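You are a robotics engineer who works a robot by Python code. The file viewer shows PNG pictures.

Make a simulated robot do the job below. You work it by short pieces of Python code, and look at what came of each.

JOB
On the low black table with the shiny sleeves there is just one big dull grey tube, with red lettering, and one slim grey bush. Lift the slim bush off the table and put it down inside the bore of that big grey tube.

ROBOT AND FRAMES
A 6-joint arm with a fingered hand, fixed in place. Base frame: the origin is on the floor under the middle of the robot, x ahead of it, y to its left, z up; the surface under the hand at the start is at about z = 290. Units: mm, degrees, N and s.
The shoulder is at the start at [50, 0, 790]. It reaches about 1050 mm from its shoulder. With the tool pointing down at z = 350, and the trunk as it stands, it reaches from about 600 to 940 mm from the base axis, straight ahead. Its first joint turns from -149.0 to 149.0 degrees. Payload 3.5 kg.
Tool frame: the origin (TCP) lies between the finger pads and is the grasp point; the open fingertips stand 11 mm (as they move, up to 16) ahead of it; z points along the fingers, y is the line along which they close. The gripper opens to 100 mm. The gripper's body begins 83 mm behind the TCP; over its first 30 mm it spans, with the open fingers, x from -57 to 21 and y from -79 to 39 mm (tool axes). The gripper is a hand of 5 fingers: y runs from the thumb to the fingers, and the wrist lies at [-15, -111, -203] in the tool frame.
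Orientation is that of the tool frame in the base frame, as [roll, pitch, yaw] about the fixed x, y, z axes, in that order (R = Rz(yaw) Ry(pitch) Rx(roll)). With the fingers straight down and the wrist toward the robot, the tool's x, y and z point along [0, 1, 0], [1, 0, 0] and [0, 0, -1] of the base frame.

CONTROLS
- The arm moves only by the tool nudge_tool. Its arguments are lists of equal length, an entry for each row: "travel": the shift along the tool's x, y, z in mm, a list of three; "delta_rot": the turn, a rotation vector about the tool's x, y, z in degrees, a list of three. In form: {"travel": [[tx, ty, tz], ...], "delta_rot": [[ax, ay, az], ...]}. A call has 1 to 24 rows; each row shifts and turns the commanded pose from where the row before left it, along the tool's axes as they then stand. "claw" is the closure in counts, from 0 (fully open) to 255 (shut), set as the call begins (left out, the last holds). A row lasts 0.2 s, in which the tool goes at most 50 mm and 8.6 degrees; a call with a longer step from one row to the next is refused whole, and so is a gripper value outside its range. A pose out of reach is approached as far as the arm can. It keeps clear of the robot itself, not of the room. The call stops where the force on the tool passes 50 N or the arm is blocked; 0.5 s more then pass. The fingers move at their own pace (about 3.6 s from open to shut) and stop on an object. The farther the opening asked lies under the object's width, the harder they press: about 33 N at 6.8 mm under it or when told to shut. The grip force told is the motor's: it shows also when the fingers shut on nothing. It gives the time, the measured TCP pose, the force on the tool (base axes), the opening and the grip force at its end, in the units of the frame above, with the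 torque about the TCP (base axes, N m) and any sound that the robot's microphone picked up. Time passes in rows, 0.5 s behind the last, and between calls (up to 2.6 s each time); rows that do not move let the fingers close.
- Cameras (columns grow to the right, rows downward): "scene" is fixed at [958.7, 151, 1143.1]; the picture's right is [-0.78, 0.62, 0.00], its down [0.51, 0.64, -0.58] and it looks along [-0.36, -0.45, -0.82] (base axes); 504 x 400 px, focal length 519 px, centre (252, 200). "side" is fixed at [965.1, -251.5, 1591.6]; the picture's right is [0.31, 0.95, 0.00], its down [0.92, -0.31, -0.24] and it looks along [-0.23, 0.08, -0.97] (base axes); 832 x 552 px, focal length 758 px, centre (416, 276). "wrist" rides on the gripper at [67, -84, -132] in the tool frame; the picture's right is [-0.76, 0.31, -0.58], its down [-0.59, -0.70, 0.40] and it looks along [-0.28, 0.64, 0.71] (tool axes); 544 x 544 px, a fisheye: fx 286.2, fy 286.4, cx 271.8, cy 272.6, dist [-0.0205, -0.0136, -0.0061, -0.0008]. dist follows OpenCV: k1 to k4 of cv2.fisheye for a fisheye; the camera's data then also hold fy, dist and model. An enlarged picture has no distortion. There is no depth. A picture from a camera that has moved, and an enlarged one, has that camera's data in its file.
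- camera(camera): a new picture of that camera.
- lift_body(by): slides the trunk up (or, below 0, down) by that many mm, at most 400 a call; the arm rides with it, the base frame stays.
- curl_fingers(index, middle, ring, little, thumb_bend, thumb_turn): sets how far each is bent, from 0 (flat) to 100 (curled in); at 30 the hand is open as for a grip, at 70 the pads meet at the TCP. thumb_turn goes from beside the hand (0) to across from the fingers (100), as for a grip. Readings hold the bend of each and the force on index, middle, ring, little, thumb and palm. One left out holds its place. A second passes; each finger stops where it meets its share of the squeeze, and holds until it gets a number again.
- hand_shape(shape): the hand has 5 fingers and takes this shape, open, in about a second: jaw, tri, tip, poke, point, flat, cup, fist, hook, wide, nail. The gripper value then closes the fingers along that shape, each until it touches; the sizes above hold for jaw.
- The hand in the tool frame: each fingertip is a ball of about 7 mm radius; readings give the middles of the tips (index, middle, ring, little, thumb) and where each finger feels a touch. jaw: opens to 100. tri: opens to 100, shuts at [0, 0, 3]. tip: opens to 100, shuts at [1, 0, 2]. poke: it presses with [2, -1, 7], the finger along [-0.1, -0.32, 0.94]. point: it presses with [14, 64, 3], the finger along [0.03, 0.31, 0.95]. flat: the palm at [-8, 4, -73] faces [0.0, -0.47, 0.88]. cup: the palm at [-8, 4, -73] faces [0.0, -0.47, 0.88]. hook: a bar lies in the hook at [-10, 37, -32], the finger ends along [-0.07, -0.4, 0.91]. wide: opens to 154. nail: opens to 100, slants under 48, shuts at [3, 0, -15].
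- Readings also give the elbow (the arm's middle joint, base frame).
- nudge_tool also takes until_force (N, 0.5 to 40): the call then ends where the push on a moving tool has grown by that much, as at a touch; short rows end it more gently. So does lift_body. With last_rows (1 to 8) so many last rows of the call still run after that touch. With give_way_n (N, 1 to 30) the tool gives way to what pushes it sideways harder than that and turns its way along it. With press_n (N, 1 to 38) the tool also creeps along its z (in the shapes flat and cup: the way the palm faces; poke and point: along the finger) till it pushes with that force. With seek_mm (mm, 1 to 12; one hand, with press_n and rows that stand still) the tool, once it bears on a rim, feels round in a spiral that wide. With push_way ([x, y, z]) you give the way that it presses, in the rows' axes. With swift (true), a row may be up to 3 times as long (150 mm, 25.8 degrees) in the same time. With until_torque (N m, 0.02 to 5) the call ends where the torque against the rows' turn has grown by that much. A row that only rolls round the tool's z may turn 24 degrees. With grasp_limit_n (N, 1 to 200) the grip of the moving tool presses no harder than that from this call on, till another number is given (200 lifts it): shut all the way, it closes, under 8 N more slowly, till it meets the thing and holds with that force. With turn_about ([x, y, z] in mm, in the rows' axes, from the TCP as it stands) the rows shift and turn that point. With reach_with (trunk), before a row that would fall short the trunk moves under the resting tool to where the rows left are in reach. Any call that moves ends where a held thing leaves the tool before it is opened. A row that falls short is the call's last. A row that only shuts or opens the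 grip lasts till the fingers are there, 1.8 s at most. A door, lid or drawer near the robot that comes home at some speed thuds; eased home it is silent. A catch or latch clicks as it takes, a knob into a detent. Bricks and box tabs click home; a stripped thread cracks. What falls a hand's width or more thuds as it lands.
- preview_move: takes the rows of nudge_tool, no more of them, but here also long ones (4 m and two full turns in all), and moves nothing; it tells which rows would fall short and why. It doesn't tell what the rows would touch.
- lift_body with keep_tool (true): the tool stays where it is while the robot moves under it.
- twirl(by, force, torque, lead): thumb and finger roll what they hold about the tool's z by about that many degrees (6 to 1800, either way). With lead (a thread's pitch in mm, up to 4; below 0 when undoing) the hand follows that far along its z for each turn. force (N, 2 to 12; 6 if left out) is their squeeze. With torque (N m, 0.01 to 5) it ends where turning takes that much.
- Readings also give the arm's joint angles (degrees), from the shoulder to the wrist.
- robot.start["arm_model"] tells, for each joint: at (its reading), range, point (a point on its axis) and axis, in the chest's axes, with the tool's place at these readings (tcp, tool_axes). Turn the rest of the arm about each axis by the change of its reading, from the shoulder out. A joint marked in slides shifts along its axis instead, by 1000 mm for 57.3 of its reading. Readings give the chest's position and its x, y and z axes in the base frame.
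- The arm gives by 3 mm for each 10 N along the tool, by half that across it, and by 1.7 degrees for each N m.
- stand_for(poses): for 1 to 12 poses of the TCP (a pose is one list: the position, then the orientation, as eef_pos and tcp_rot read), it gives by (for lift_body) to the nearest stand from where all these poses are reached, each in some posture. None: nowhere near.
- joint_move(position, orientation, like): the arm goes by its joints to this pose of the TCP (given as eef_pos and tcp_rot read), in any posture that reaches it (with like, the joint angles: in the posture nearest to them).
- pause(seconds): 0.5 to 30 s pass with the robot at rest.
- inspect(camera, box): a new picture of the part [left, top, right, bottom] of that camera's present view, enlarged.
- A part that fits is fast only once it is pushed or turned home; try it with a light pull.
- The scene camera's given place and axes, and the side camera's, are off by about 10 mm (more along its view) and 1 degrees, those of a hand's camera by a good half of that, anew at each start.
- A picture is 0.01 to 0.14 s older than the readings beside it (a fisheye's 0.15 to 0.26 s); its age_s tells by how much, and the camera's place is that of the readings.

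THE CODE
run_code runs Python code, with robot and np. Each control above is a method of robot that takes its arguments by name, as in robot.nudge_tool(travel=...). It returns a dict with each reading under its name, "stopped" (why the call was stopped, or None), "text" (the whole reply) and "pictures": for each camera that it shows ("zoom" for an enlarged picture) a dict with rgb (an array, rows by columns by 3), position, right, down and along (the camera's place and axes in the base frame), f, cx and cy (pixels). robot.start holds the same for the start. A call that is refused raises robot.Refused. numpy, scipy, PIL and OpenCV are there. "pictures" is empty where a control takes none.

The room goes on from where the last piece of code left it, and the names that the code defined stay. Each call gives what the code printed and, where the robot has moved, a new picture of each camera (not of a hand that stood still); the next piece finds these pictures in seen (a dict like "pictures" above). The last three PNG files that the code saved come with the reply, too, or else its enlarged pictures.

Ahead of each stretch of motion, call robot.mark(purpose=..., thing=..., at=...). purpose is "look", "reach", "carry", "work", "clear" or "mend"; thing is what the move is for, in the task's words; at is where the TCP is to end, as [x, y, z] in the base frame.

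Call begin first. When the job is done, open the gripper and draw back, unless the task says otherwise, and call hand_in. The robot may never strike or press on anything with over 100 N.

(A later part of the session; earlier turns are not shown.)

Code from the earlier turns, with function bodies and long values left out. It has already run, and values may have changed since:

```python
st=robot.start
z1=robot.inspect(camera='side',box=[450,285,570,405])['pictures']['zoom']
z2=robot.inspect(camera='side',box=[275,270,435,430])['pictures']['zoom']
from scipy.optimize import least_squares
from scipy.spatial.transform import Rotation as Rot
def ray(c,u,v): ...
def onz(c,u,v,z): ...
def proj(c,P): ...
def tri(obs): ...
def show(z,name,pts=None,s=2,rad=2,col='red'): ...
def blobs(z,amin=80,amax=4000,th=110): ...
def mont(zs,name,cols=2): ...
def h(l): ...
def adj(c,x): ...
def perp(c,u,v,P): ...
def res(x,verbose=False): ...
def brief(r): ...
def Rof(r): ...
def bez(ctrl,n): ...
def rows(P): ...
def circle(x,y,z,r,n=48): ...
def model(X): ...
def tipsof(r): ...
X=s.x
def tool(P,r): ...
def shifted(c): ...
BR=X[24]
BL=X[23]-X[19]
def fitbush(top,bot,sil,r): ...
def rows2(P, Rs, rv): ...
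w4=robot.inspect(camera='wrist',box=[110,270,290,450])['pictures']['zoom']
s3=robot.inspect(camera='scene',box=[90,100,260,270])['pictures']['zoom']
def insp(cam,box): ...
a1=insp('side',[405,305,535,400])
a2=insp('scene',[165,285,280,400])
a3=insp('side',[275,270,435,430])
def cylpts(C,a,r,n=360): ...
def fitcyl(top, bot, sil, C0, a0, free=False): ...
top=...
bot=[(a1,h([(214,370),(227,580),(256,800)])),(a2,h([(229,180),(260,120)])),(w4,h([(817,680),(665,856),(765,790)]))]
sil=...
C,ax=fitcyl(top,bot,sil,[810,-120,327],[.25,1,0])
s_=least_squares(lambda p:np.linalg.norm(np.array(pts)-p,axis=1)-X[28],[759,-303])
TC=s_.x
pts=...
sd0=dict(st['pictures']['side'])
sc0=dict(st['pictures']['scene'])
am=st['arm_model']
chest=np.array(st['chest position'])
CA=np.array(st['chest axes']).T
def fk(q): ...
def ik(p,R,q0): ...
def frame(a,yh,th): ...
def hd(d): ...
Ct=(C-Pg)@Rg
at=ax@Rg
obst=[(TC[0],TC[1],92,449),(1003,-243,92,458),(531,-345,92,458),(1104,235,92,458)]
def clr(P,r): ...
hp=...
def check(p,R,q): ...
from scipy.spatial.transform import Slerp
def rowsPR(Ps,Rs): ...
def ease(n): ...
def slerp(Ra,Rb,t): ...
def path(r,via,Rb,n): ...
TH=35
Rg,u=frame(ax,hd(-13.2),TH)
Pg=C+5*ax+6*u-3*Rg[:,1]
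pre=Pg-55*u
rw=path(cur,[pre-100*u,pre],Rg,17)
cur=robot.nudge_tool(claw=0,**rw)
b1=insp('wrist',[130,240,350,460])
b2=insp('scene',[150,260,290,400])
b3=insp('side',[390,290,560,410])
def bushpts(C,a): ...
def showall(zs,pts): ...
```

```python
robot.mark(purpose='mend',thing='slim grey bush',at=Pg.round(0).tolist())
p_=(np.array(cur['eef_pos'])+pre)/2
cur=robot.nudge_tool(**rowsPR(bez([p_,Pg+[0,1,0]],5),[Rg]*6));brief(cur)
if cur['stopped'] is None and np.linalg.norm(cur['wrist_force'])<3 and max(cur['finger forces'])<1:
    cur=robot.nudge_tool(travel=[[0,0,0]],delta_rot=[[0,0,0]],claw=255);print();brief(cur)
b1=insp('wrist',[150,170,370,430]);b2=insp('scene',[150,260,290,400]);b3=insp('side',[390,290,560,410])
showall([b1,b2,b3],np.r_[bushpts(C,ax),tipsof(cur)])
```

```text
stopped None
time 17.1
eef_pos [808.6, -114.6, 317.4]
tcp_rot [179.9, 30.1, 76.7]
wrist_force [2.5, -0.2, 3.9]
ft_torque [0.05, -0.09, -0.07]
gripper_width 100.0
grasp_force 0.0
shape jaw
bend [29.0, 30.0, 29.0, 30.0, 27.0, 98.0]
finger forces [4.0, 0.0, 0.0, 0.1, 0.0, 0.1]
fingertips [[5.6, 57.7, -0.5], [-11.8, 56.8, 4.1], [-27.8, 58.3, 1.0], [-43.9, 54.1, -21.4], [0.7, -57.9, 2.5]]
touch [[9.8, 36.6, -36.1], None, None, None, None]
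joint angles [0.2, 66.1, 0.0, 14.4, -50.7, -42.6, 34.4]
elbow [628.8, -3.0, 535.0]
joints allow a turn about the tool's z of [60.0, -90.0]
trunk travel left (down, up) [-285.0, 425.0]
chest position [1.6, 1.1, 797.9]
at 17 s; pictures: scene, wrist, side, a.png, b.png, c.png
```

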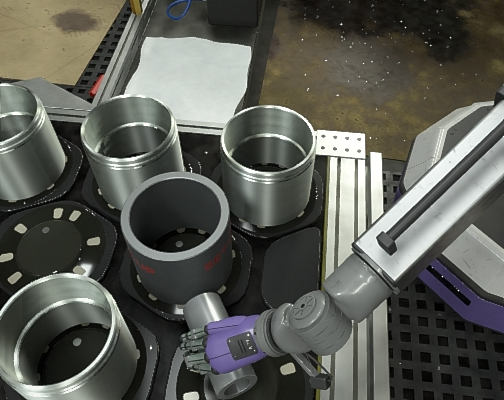

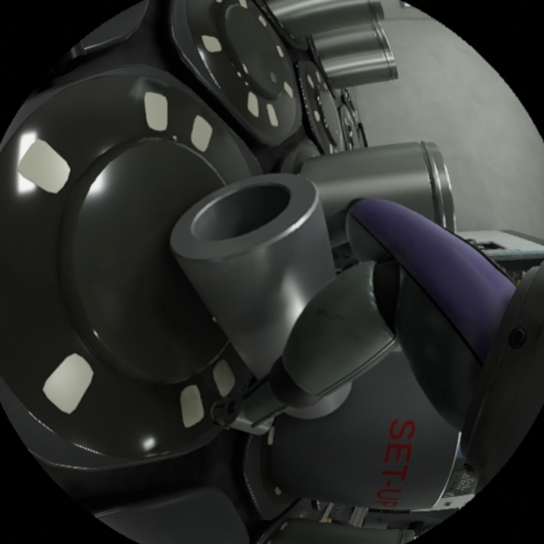

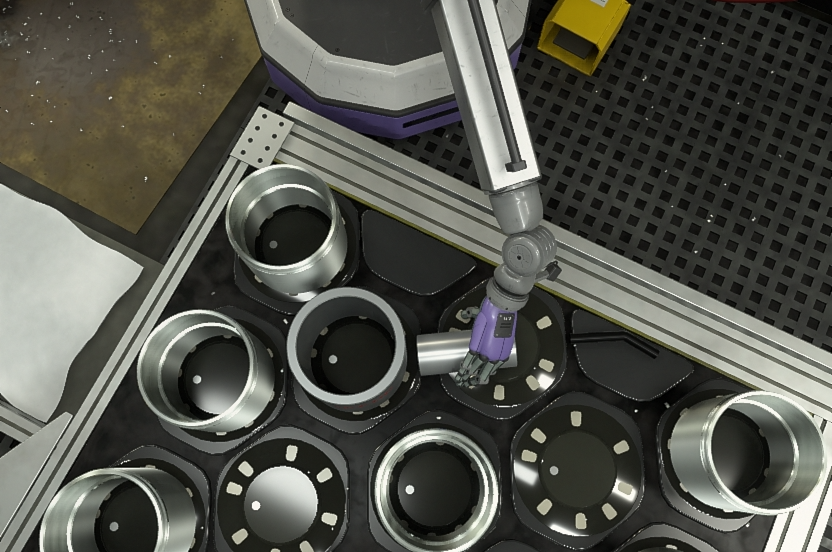

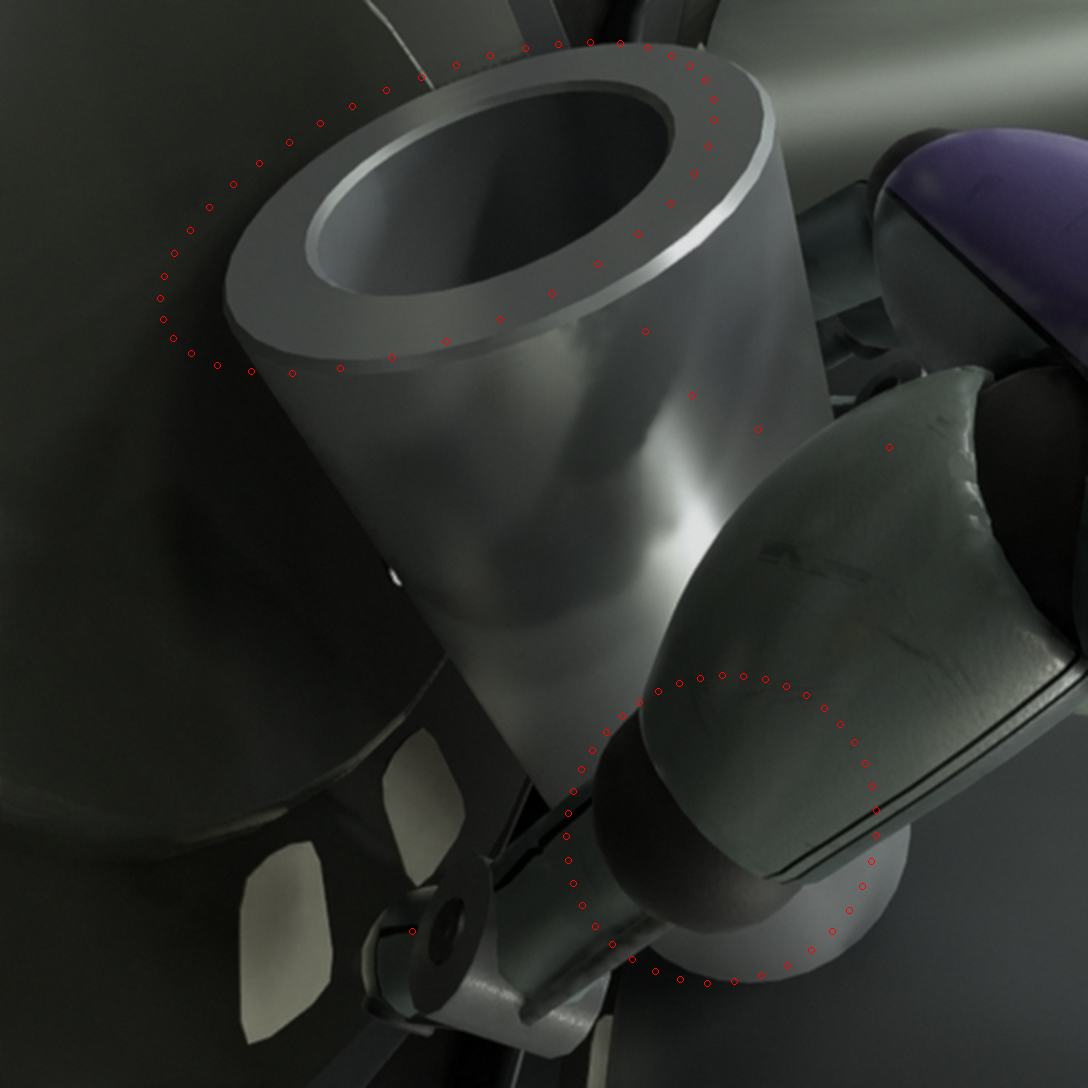

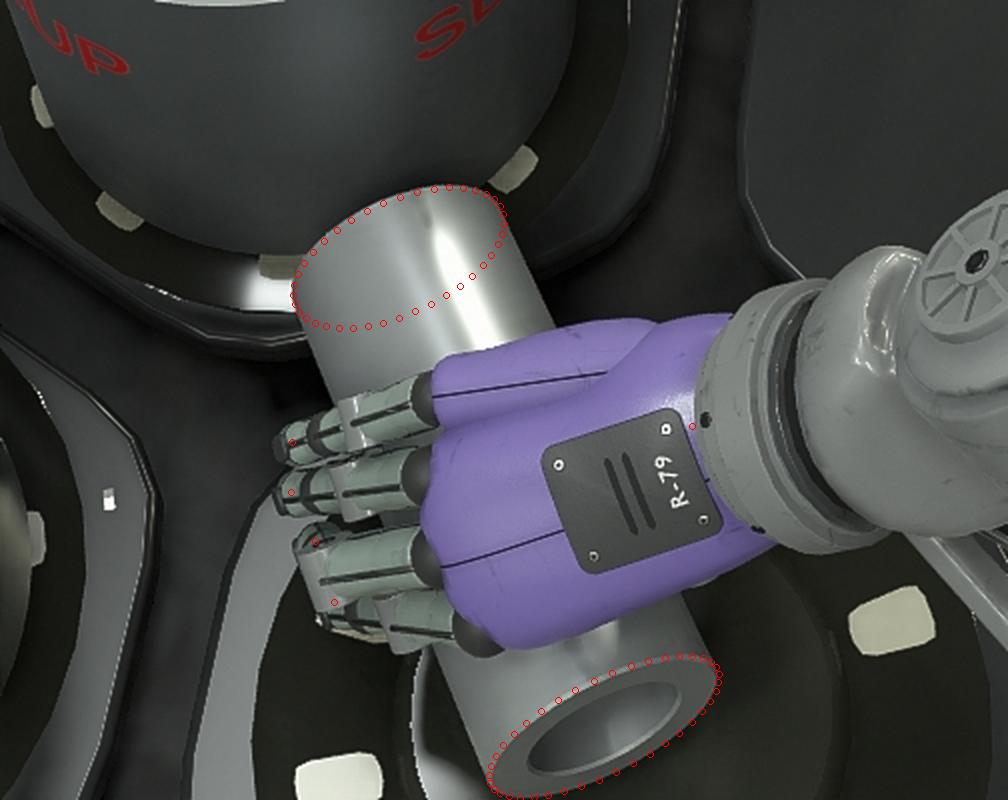

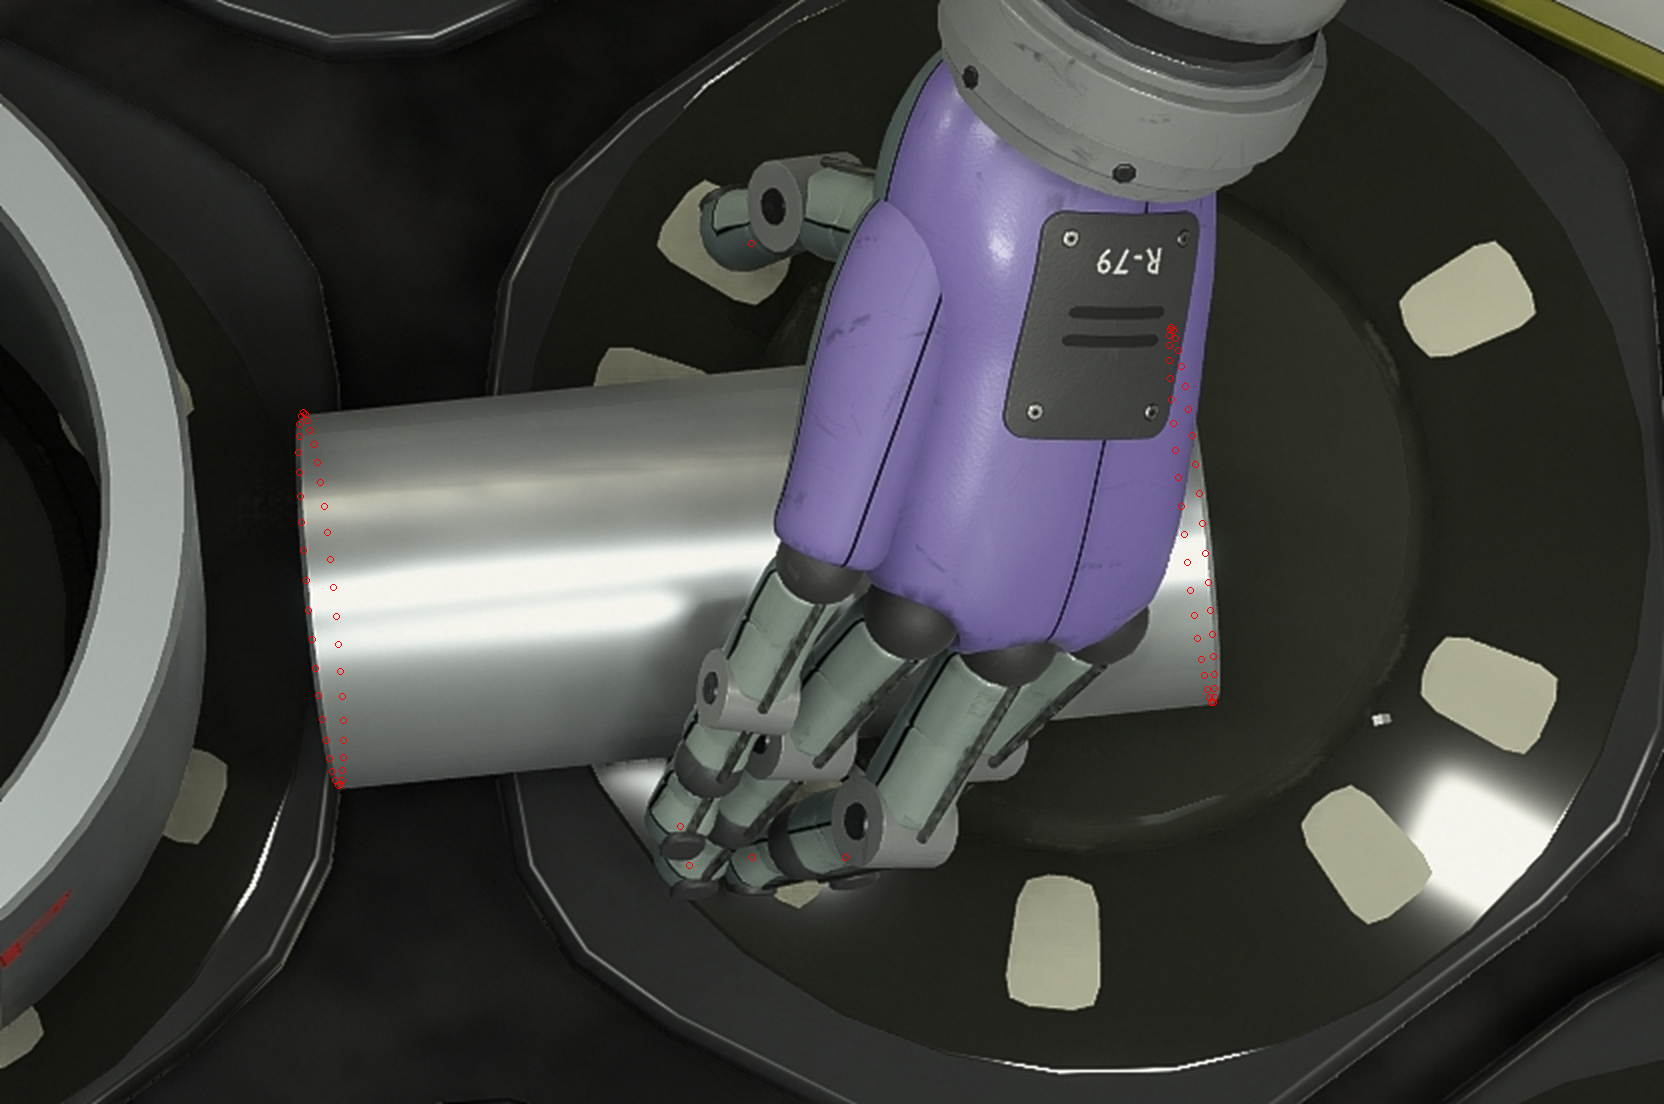

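```python
wc0=st['pictures']['wrist'];W0=np.c_[wc0['right'],wc0['down'],wc0['along']]
def adj(c,x):
    d=x[6*c['id']:6*c['id']+6].copy()
    if c['id']==2:
        Q=np.c_[c['right'],c['down'],c['along']]@W0.T;d=np.r_[Q@d[:3],Q@d[3:]]
    Rm=Rot.from_rotvec(np.radians(d[3:])).as_matrix()
    o=dict(c);o['position']=c['position']+d[:3]
    for k in('right','down','along'):o[k]=Rm@c[k]
    return o
def suy(v):
    c,s=np.cos(np.radians(TH)),np.sin(np.radians(TH));return np.round([v[0]*c-v[2]*s,v[0]*s+v[2]*c,v[1]],1)
C2,a2_=fitcyl([(b1,h([(224,295),(435,88),(650,42),(775,120),(620,293),(350,368)]))],[(b1,h([(908,850),(750,982),(860,935)]))],[(b1,h([(290,420),(520,765),(797,215),(830,400)]))],C,ax)
print(suy(tool(C2,cur)),suy(tool(C,cur)),suy(cur['touch'][0]),[suy(t) for t in cur['fingertips']])
show(b1,'a.png',proj(adj(b1,X),np.r_[bushpts(C,ax),tipsof(cur)]),rad=3)
```

```text
C [ 809.9 -121.8  329.4] a [0.231 0.969 0.086] r,L 34.5 160.9 top [828.5 -43.9 336.4] bot [ 791.3 -199.8  322.5] 
res [ 0.4  0.2  0.1  0.1  0.1  0.1  0.2  0.   0.2  0.3  0.2  0.1 -0.1]
[ -5.7 -12.6   3. ] [-6.1 -5.5  2.1] [ 28.7 -24.   36.6] [array([ 4.9,  2.8, 57.7]), array([-12. ,  -3.4,  56.8]), array([-23.3, -15.1,  58.3]), array([-23.7, -42.7,  54.1]), array([ -0.9,   2.4, -57.9])]
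at 17 s; pictures: a.png
```

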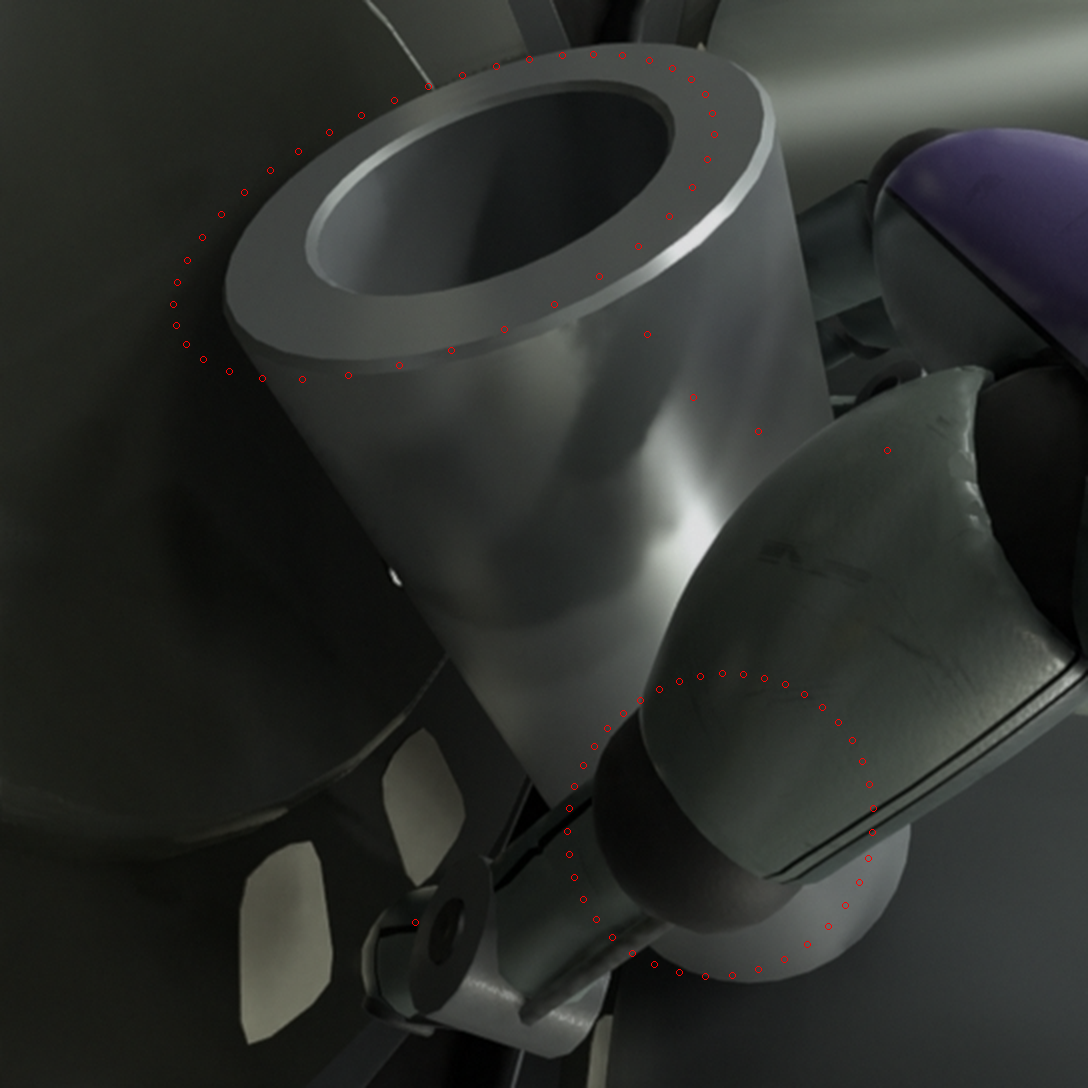

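```python
ut=np.array([np.sin(np.radians(TH)),0,np.cos(np.radians(TH))])
d=-6*ut+[0,3,0]
cur=robot.nudge_tool(travel=[d.tolist()]+[[0,0,0]]*9,delta_rot=[[0,0,0]]*10,claw=255);brief(cur)
print([suy(t) if t is not None else None for t in cur['touch']],[suy(t) for t in cur['fingertips']])
g1=cur
c1=insp('wrist',[150,170,370,430]);show(c1,'a.png')
```

```text
stopped None
time 19.7
eef_pos [809.7, -115.6, 322.8]
tcp_rot [179.9, 30.1, 76.7]
wrist_force [0.1, -0.7, -0.4]
mean force [0.06, -0.32, 0.19]
ft_torque [0.01, -0.01, 0.0]
gripper_width 77.1
grasp_force 0.0
shape jaw
bend [30.0, 43.0, 43.0, 49.0, 42.0, 99.0]
finger forces [0.1, 0.0, 0.0, 0.0, 0.0, 0.1]
fingertips [[5.7, 55.9, -0.5], [-10.4, 40.4, 3.5], [-28.0, 41.3, -0.7], [-42.8, 35.9, -12.7], [-0.1, -38.9, 3.0]]
joint angles [0.3, 66.5, 0.0, 14.5, -50.3, -43.0, 33.6]
elbow [628.7, -2.8, 537.0]
joints allow a turn about the tool's z of [60.0, -80.0]
trunk travel left (down, up) [-285.0, 425.0]
chest position [1.7, 1.1, 797.9]
Traceback (most recent call last):
  File "code20", line 5, in <module>
    print([suy(t) if t is not None else None for t in cur['touch']],[suy(t) for t in cur['fingertips']])
                                                      ~~~^^^^^^^^^
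KeyError: 'touch'
at 20 s; pictures: scene, wrist, side
```

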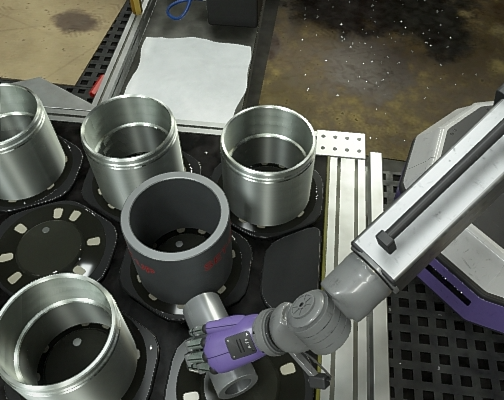

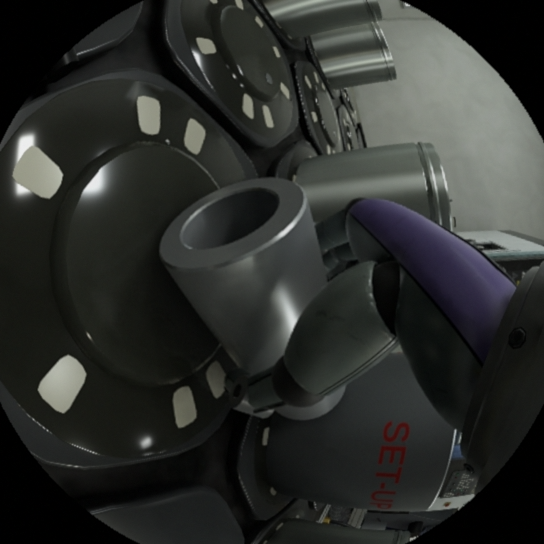

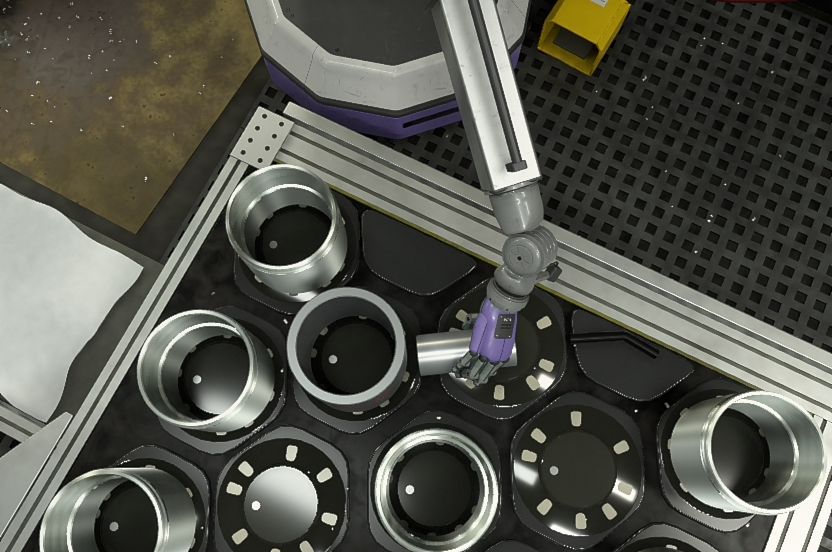

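```python
def rep(r):
    for k in('stopped','time','eef_pos','tcp_rot','wrist_force','mean force','ft_torque','gripper_width','grasp_force','bend','finger forces','fingertips','touch','joint angles'):
        if k in r:print(k,r[k])
    for k in r:
        if 'sound' in k or 'hear' in k:print(k,r[k])
print(cur['text'])
cur=robot.pause(seconds=1.0);print(cur['text'])
c1=insp('wrist',[150,170,370,430]);show(c1,'a.png');c3=insp('side',[420,300,530,400]);show(c3,'b.png')
```

```text
time: 19.7
eef_pos: [809.7, -115.6, 322.8]
tcp_rot: [179.9, 30.1, 76.7]
wrist_force: [0.1, -0.7, -0.4]
mean force: [0.06, -0.32, 0.19]
ft_torque: [0.01, -0.01, 0.0]
gripper_width: 77.1
grasp_force: 0.0
shape: jaw
bend: [30.0, 43.0, 43.0, 49.0, 42.0, 99.0]
finger forces: [0.1, 0.0, 0.0, 0.0, 0.0, 0.1]
fingertips: [[5.7, 55.9, -0.5], [-10.4, 40.4, 3.5], [-28.0, 41.3, -0.7], [-42.8, 35.9, -12.7], [-0.1, -38.9, 3.0]]
joint angles: [0.3, 66.5, 0.0, 14.5, -50.3, -43.0, 33.6]
elbow: [628.7, -2.8, 537.0]
joints allow a turn about the tool's z of: [60.0, -80.0]
trunk travel left (down, up): [-285.0, 425.0]
chest position: [1.7, 1.1, 797.9]
chest axes: [[1.0, 0.0, -0.001], [0.0, 1.0, -0.0006], [0.001, 0.0006, 1.0]]
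time: 21.2
eef_pos: [810.1, -115.3, 323.2]
tcp_rot: [179.9, 30.1, 76.7]
wrist_force: [1.7, 0.5, 0.6]
mean force: [1.27, 0.01, 0.42]
ft_torque: [0.01, 0.13, -0.1]
gripper_width: 65.5
grasp_force: 33.2
shape: jaw
bend: [44.0, 44.0, 44.0, 50.0, 43.0, 100.0]
finger forces: [6.2, 0.1, 0.1, 0.0, 5.2, 0.0]
fingertips: [[6.6, 38.6, 4.3], [-11.0, 38.3, 4.1], [-28.2, 40.3, -0.8], [-42.6, 34.5, -12.0], [0.0, -37.8, 3.2]]
touch: [[7.9, 30.1, -25.8], -, -, -, [0.4, -32.3, 2.9]]
joint angles: [0.3, 66.6, 0.0, 14.5, -50.3, -43.0, 33.6]
elbow: [630.4, -3.9, 538.8]
trunk travel left (down, up): [-285.0, 425.0]
chest position: [1.7, 1.1, 797.9]
chest axes: [[1.0, 0.0001, -0.001], [-0.0001, 1.0, -0.0006], [0.001, 0.0006, 1.0]]
at 21 s; pictures: scene, wrist, side, a.png, b.png
```

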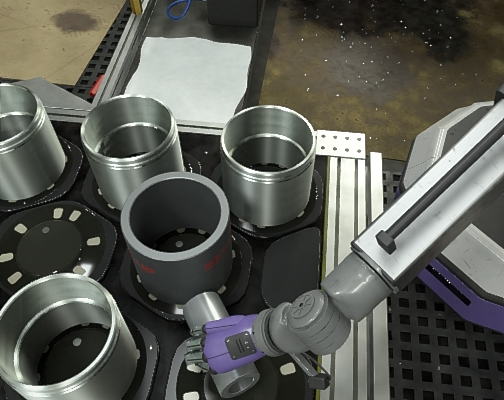

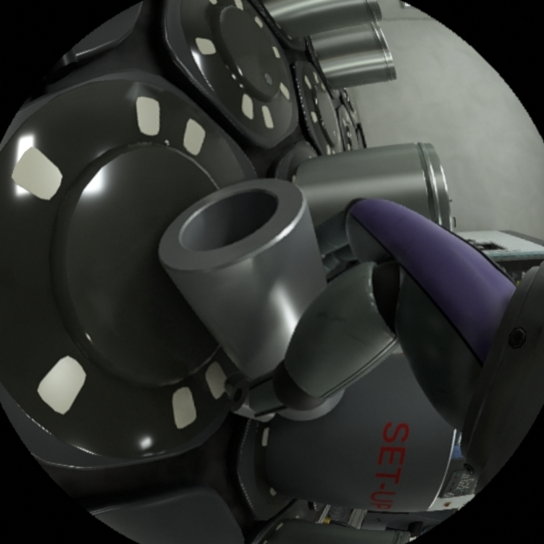

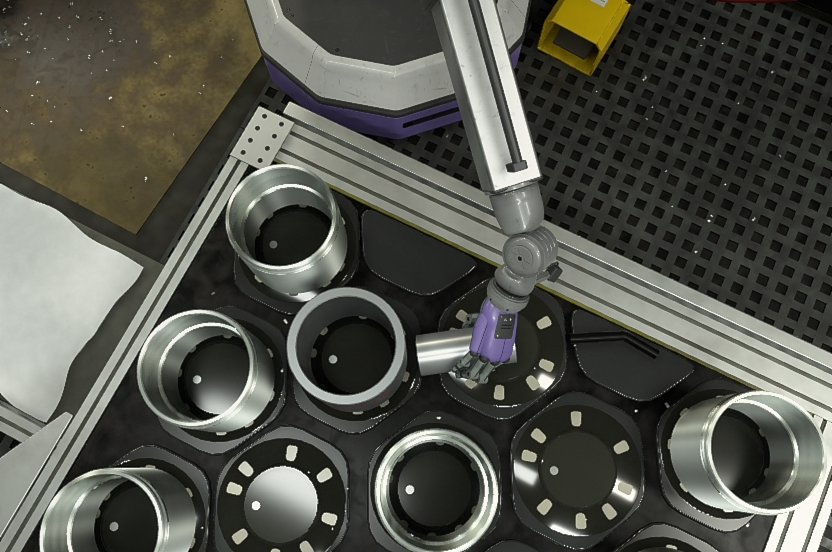

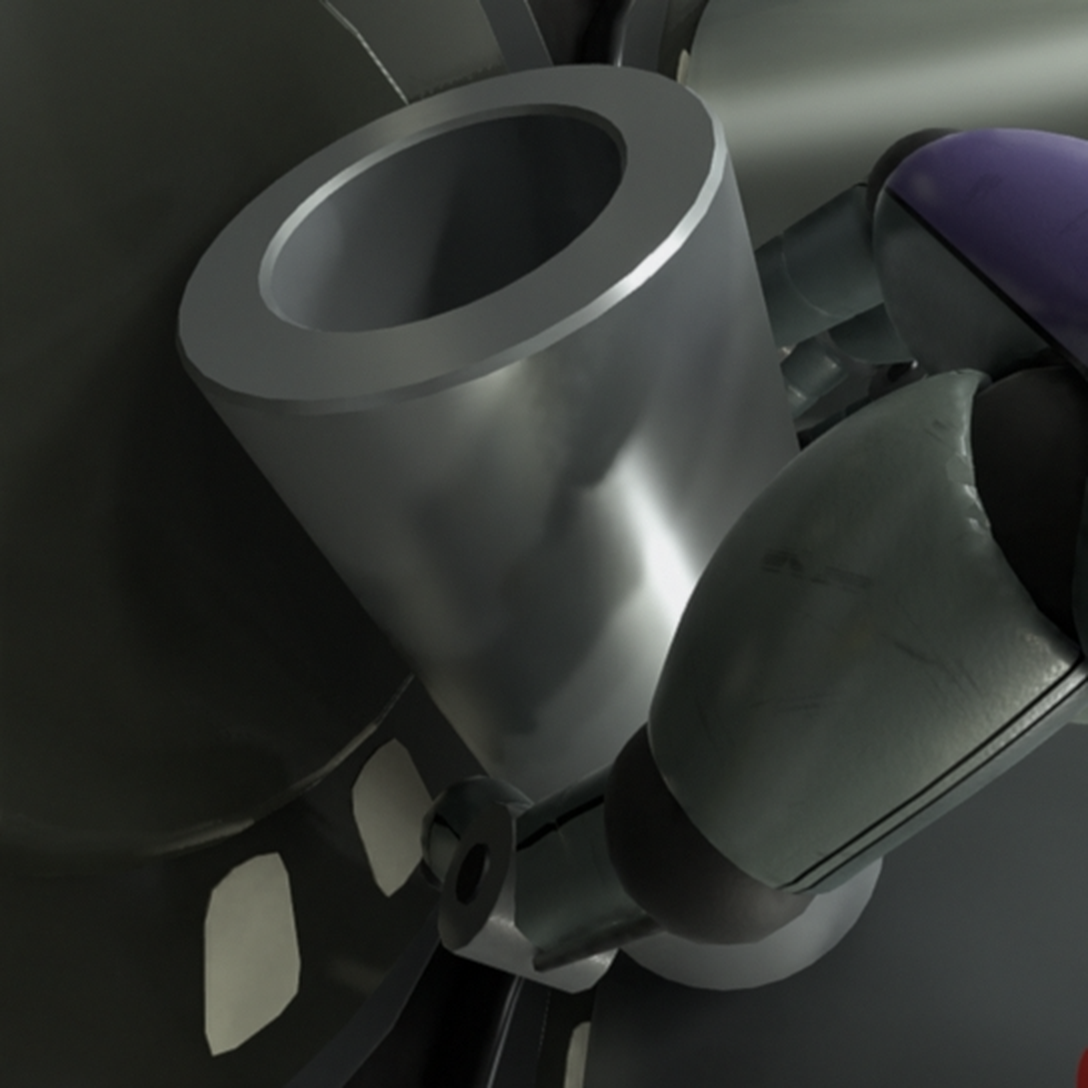

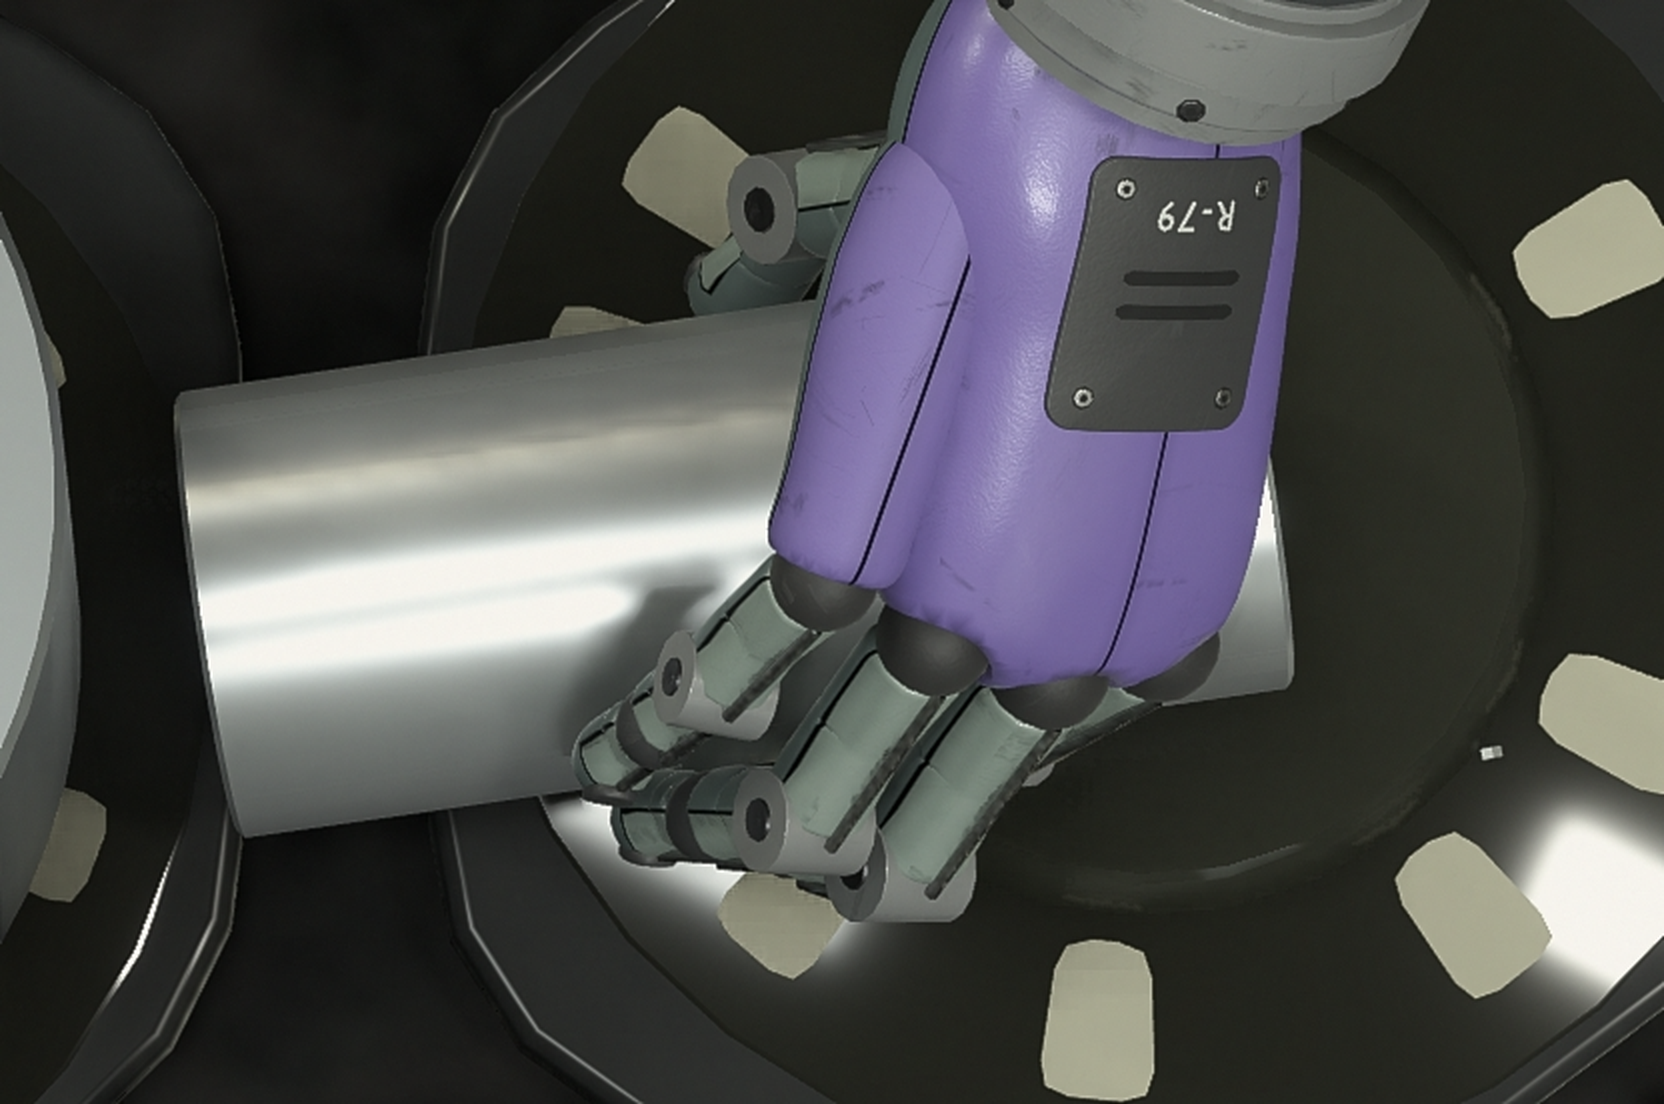

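```python
cur=robot.pause(seconds=1.0);rep(cur)
c1=insp('wrist',[150,170,370,430]);show(c1,'a.png');c3=insp('side',[420,300,530,400]);show(c3,'b.png',s=1)
```

```text
stopped None
time 22.2
eef_pos [809.2, -113.7, 323.6]
tcp_rot [-179.6, 30.2, 76.9]
wrist_force [-2.6, 2.0, 1.6]
mean force [-1.25, 1.07, 1.23]
ft_torque [0.01, 0.2, -0.07]
gripper_width 53.0
grasp_force 33.3
bend [47.0, 47.0, 46.0, 52.0, 50.0, 100.0]
finger forces [19.4, 7.5, 3.5, 0.1, 33.0, 0.1]
fingertips [[5.9, 34.8, 3.9], [-11.0, 36.3, 4.1], [-27.7, 37.1, 1.1], [-43.1, 33.2, -13.1], [-0.4, -36.4, 4.3]]
touch [[6.0, 30.6, 3.7], [-10.2, 32.7, 4.2], [-28.6, 32.0, 1.1], None, [0.1, -32.1, 2.7]]
joint angles [0.2, 66.6, 0.0, 14.5, -50.0, -43.3, 33.2]
at 22 s; pictures: scene, wrist, side, a.png, b.png
```

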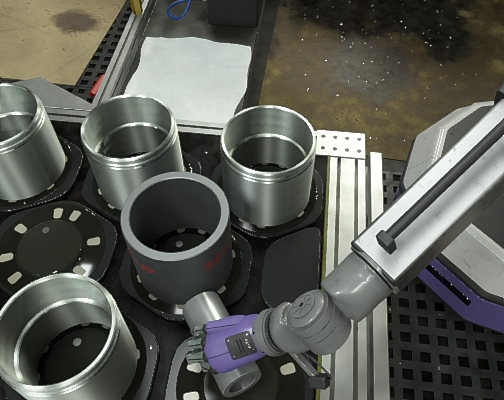

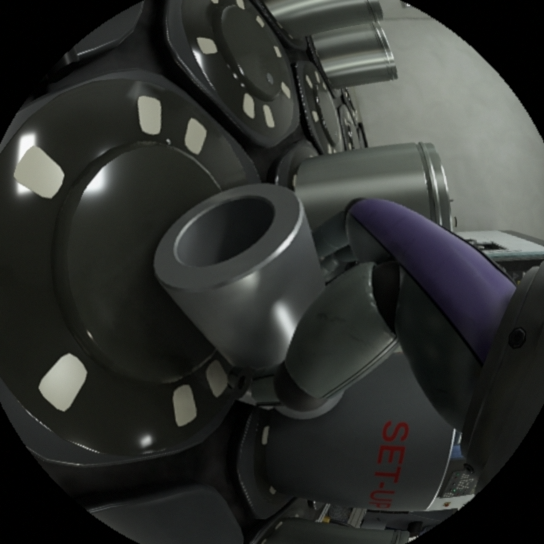

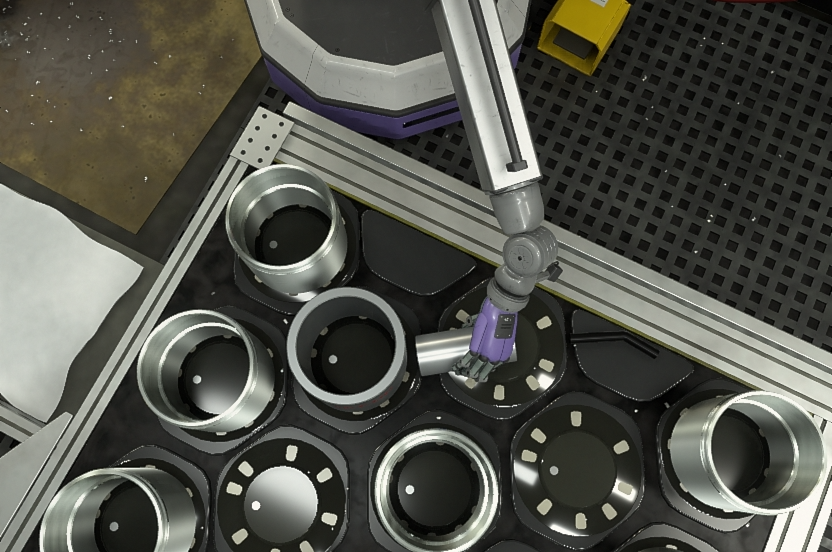

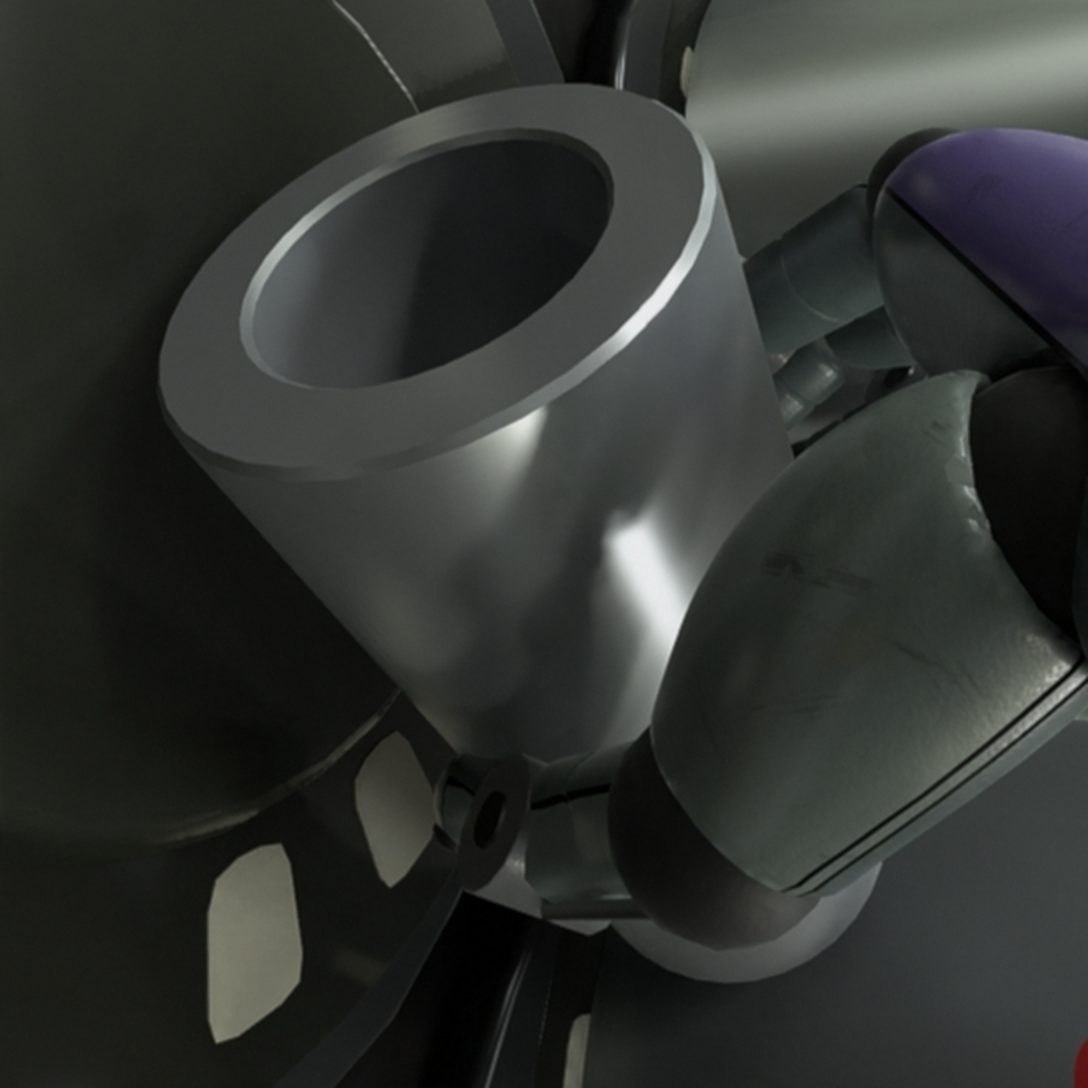

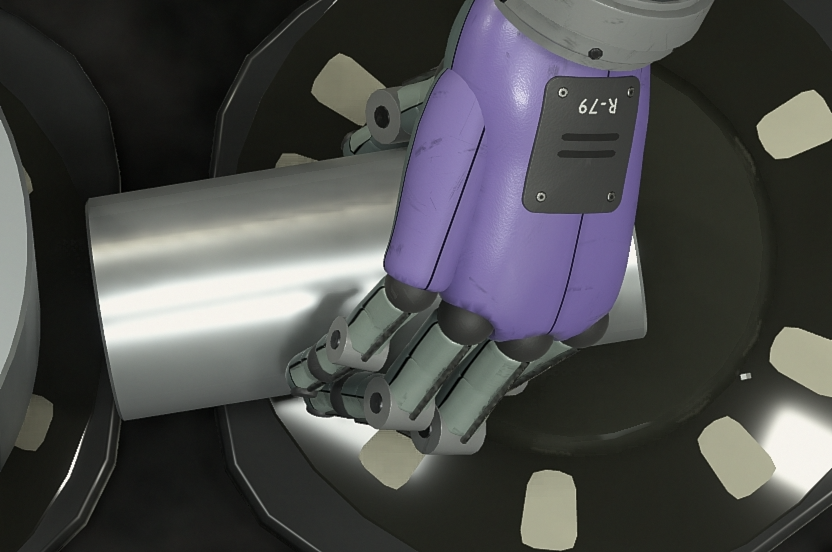

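```python
g1=cur
C2,a2_=fitcyl([(c1,h([(158,385),(418,112),(580,83),(716,185),(560,400),(300,481)]))],[(c1,h([(883,865),(728,982),(840,930)]))],[(c1,h([(230,505),(420,712),(745,260),(790,445)]))],C,ax)
print(suy(tool(C2,cur)),suy(100*a2_@Rof(cur)))
robot.mark(purpose='mend',thing='slim grey bush',at=[816,-47,380])
c=np.array(cur['eef_pos'])
cur=robot.nudge_tool(**path(cur,[c+[1,4,16]],Rof(cur),5));rep(cur)
c2=insp('wrist',[150,170,370,430])
cur=robot.pause(seconds=2.0);print();rep(cur)
c3=insp('wrist',[150,170,370,430])
mont([c1,c2,c3],'m1.png',3);show(c3,'a.png')
```

```text
C [ 804.6 -122.9  329.2] a [0.165 0.983 0.085] r,L 34.5 160.9 top [817.9 -43.9 336. ] bot [ 791.4 -202.   322.3] 
res [ 0.4  0.3  0.1  0.3  0.2  0.2  0.4  0.2  0.5  0.3  0.1  0.3 -0.3]
[-9.6 -6.4 -2.4] [99.8 -0.1 -6.6]
stopped None
time 23.4
eef_pos [811.1, -111.1, 338.2]
tcp_rot [-179.9, 30.0, 76.9]
wrist_force [-0.3, 0.0, -8.9]
ft_torque [0.06, 0.02, 0.0]
gripper_width 52.6
grasp_force 33.4
bend [47.0, 47.0, 47.0, 52.0, 50.0, 99.0]
finger forces [19.2, 7.0, 3.4, 0.0, 30.3, 0.0]
fingertips [[5.9, 36.1, 3.7], [-11.0, 36.3, 4.1], [-27.3, 35.8, 0.4], [-43.1, 33.2, -13.1], [2.3, -36.0, 3.4]]
touch [[6.6, 32.0, 4.0], [-11.6, 32.2, 4.2], [-26.6, 31.3, -0.1], None, [2.8, -31.5, 3.0]]
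joint angles [0.0, 67.7, 0.0, 14.1, -49.3, -43.9, 32.6]

stopped None
time 25.4
eef_pos [811.1, -111.4, 338.0]
tcp_rot [-179.9, 30.0, 76.9]
wrist_force [-0.5, 0.7, -9.2]
mean force [-0.05, 0.04, -9.06]
ft_torque [0.04, 0.01, -0.02]
gripper_width 52.7
grasp_force 32.6
bend [47.0, 46.0, 46.0, 52.0, 50.0, 100.0]
finger forces [18.5, 8.2, 4.2, 0.0, 31.3, 0.0]
fingertips [[7.0, 35.9, 3.1], [-11.2, 37.2, 4.7], [-27.1, 38.0, 0.9], [-43.1, 33.2, -13.1], [0.0, -34.7, 4.5]]
touch [[6.7, 31.8, 3.9], [-11.2, 32.1, 4.6], [-27.2, 33.4, 1.4], None, [-1.0, -30.6, 3.1]]
joint angles [0.0, 67.7, 0.0, 14.1, -49.3, -43.9, 32.6]
at 25 s; pictures: scene, wrist, side, m1.png, a.png
```

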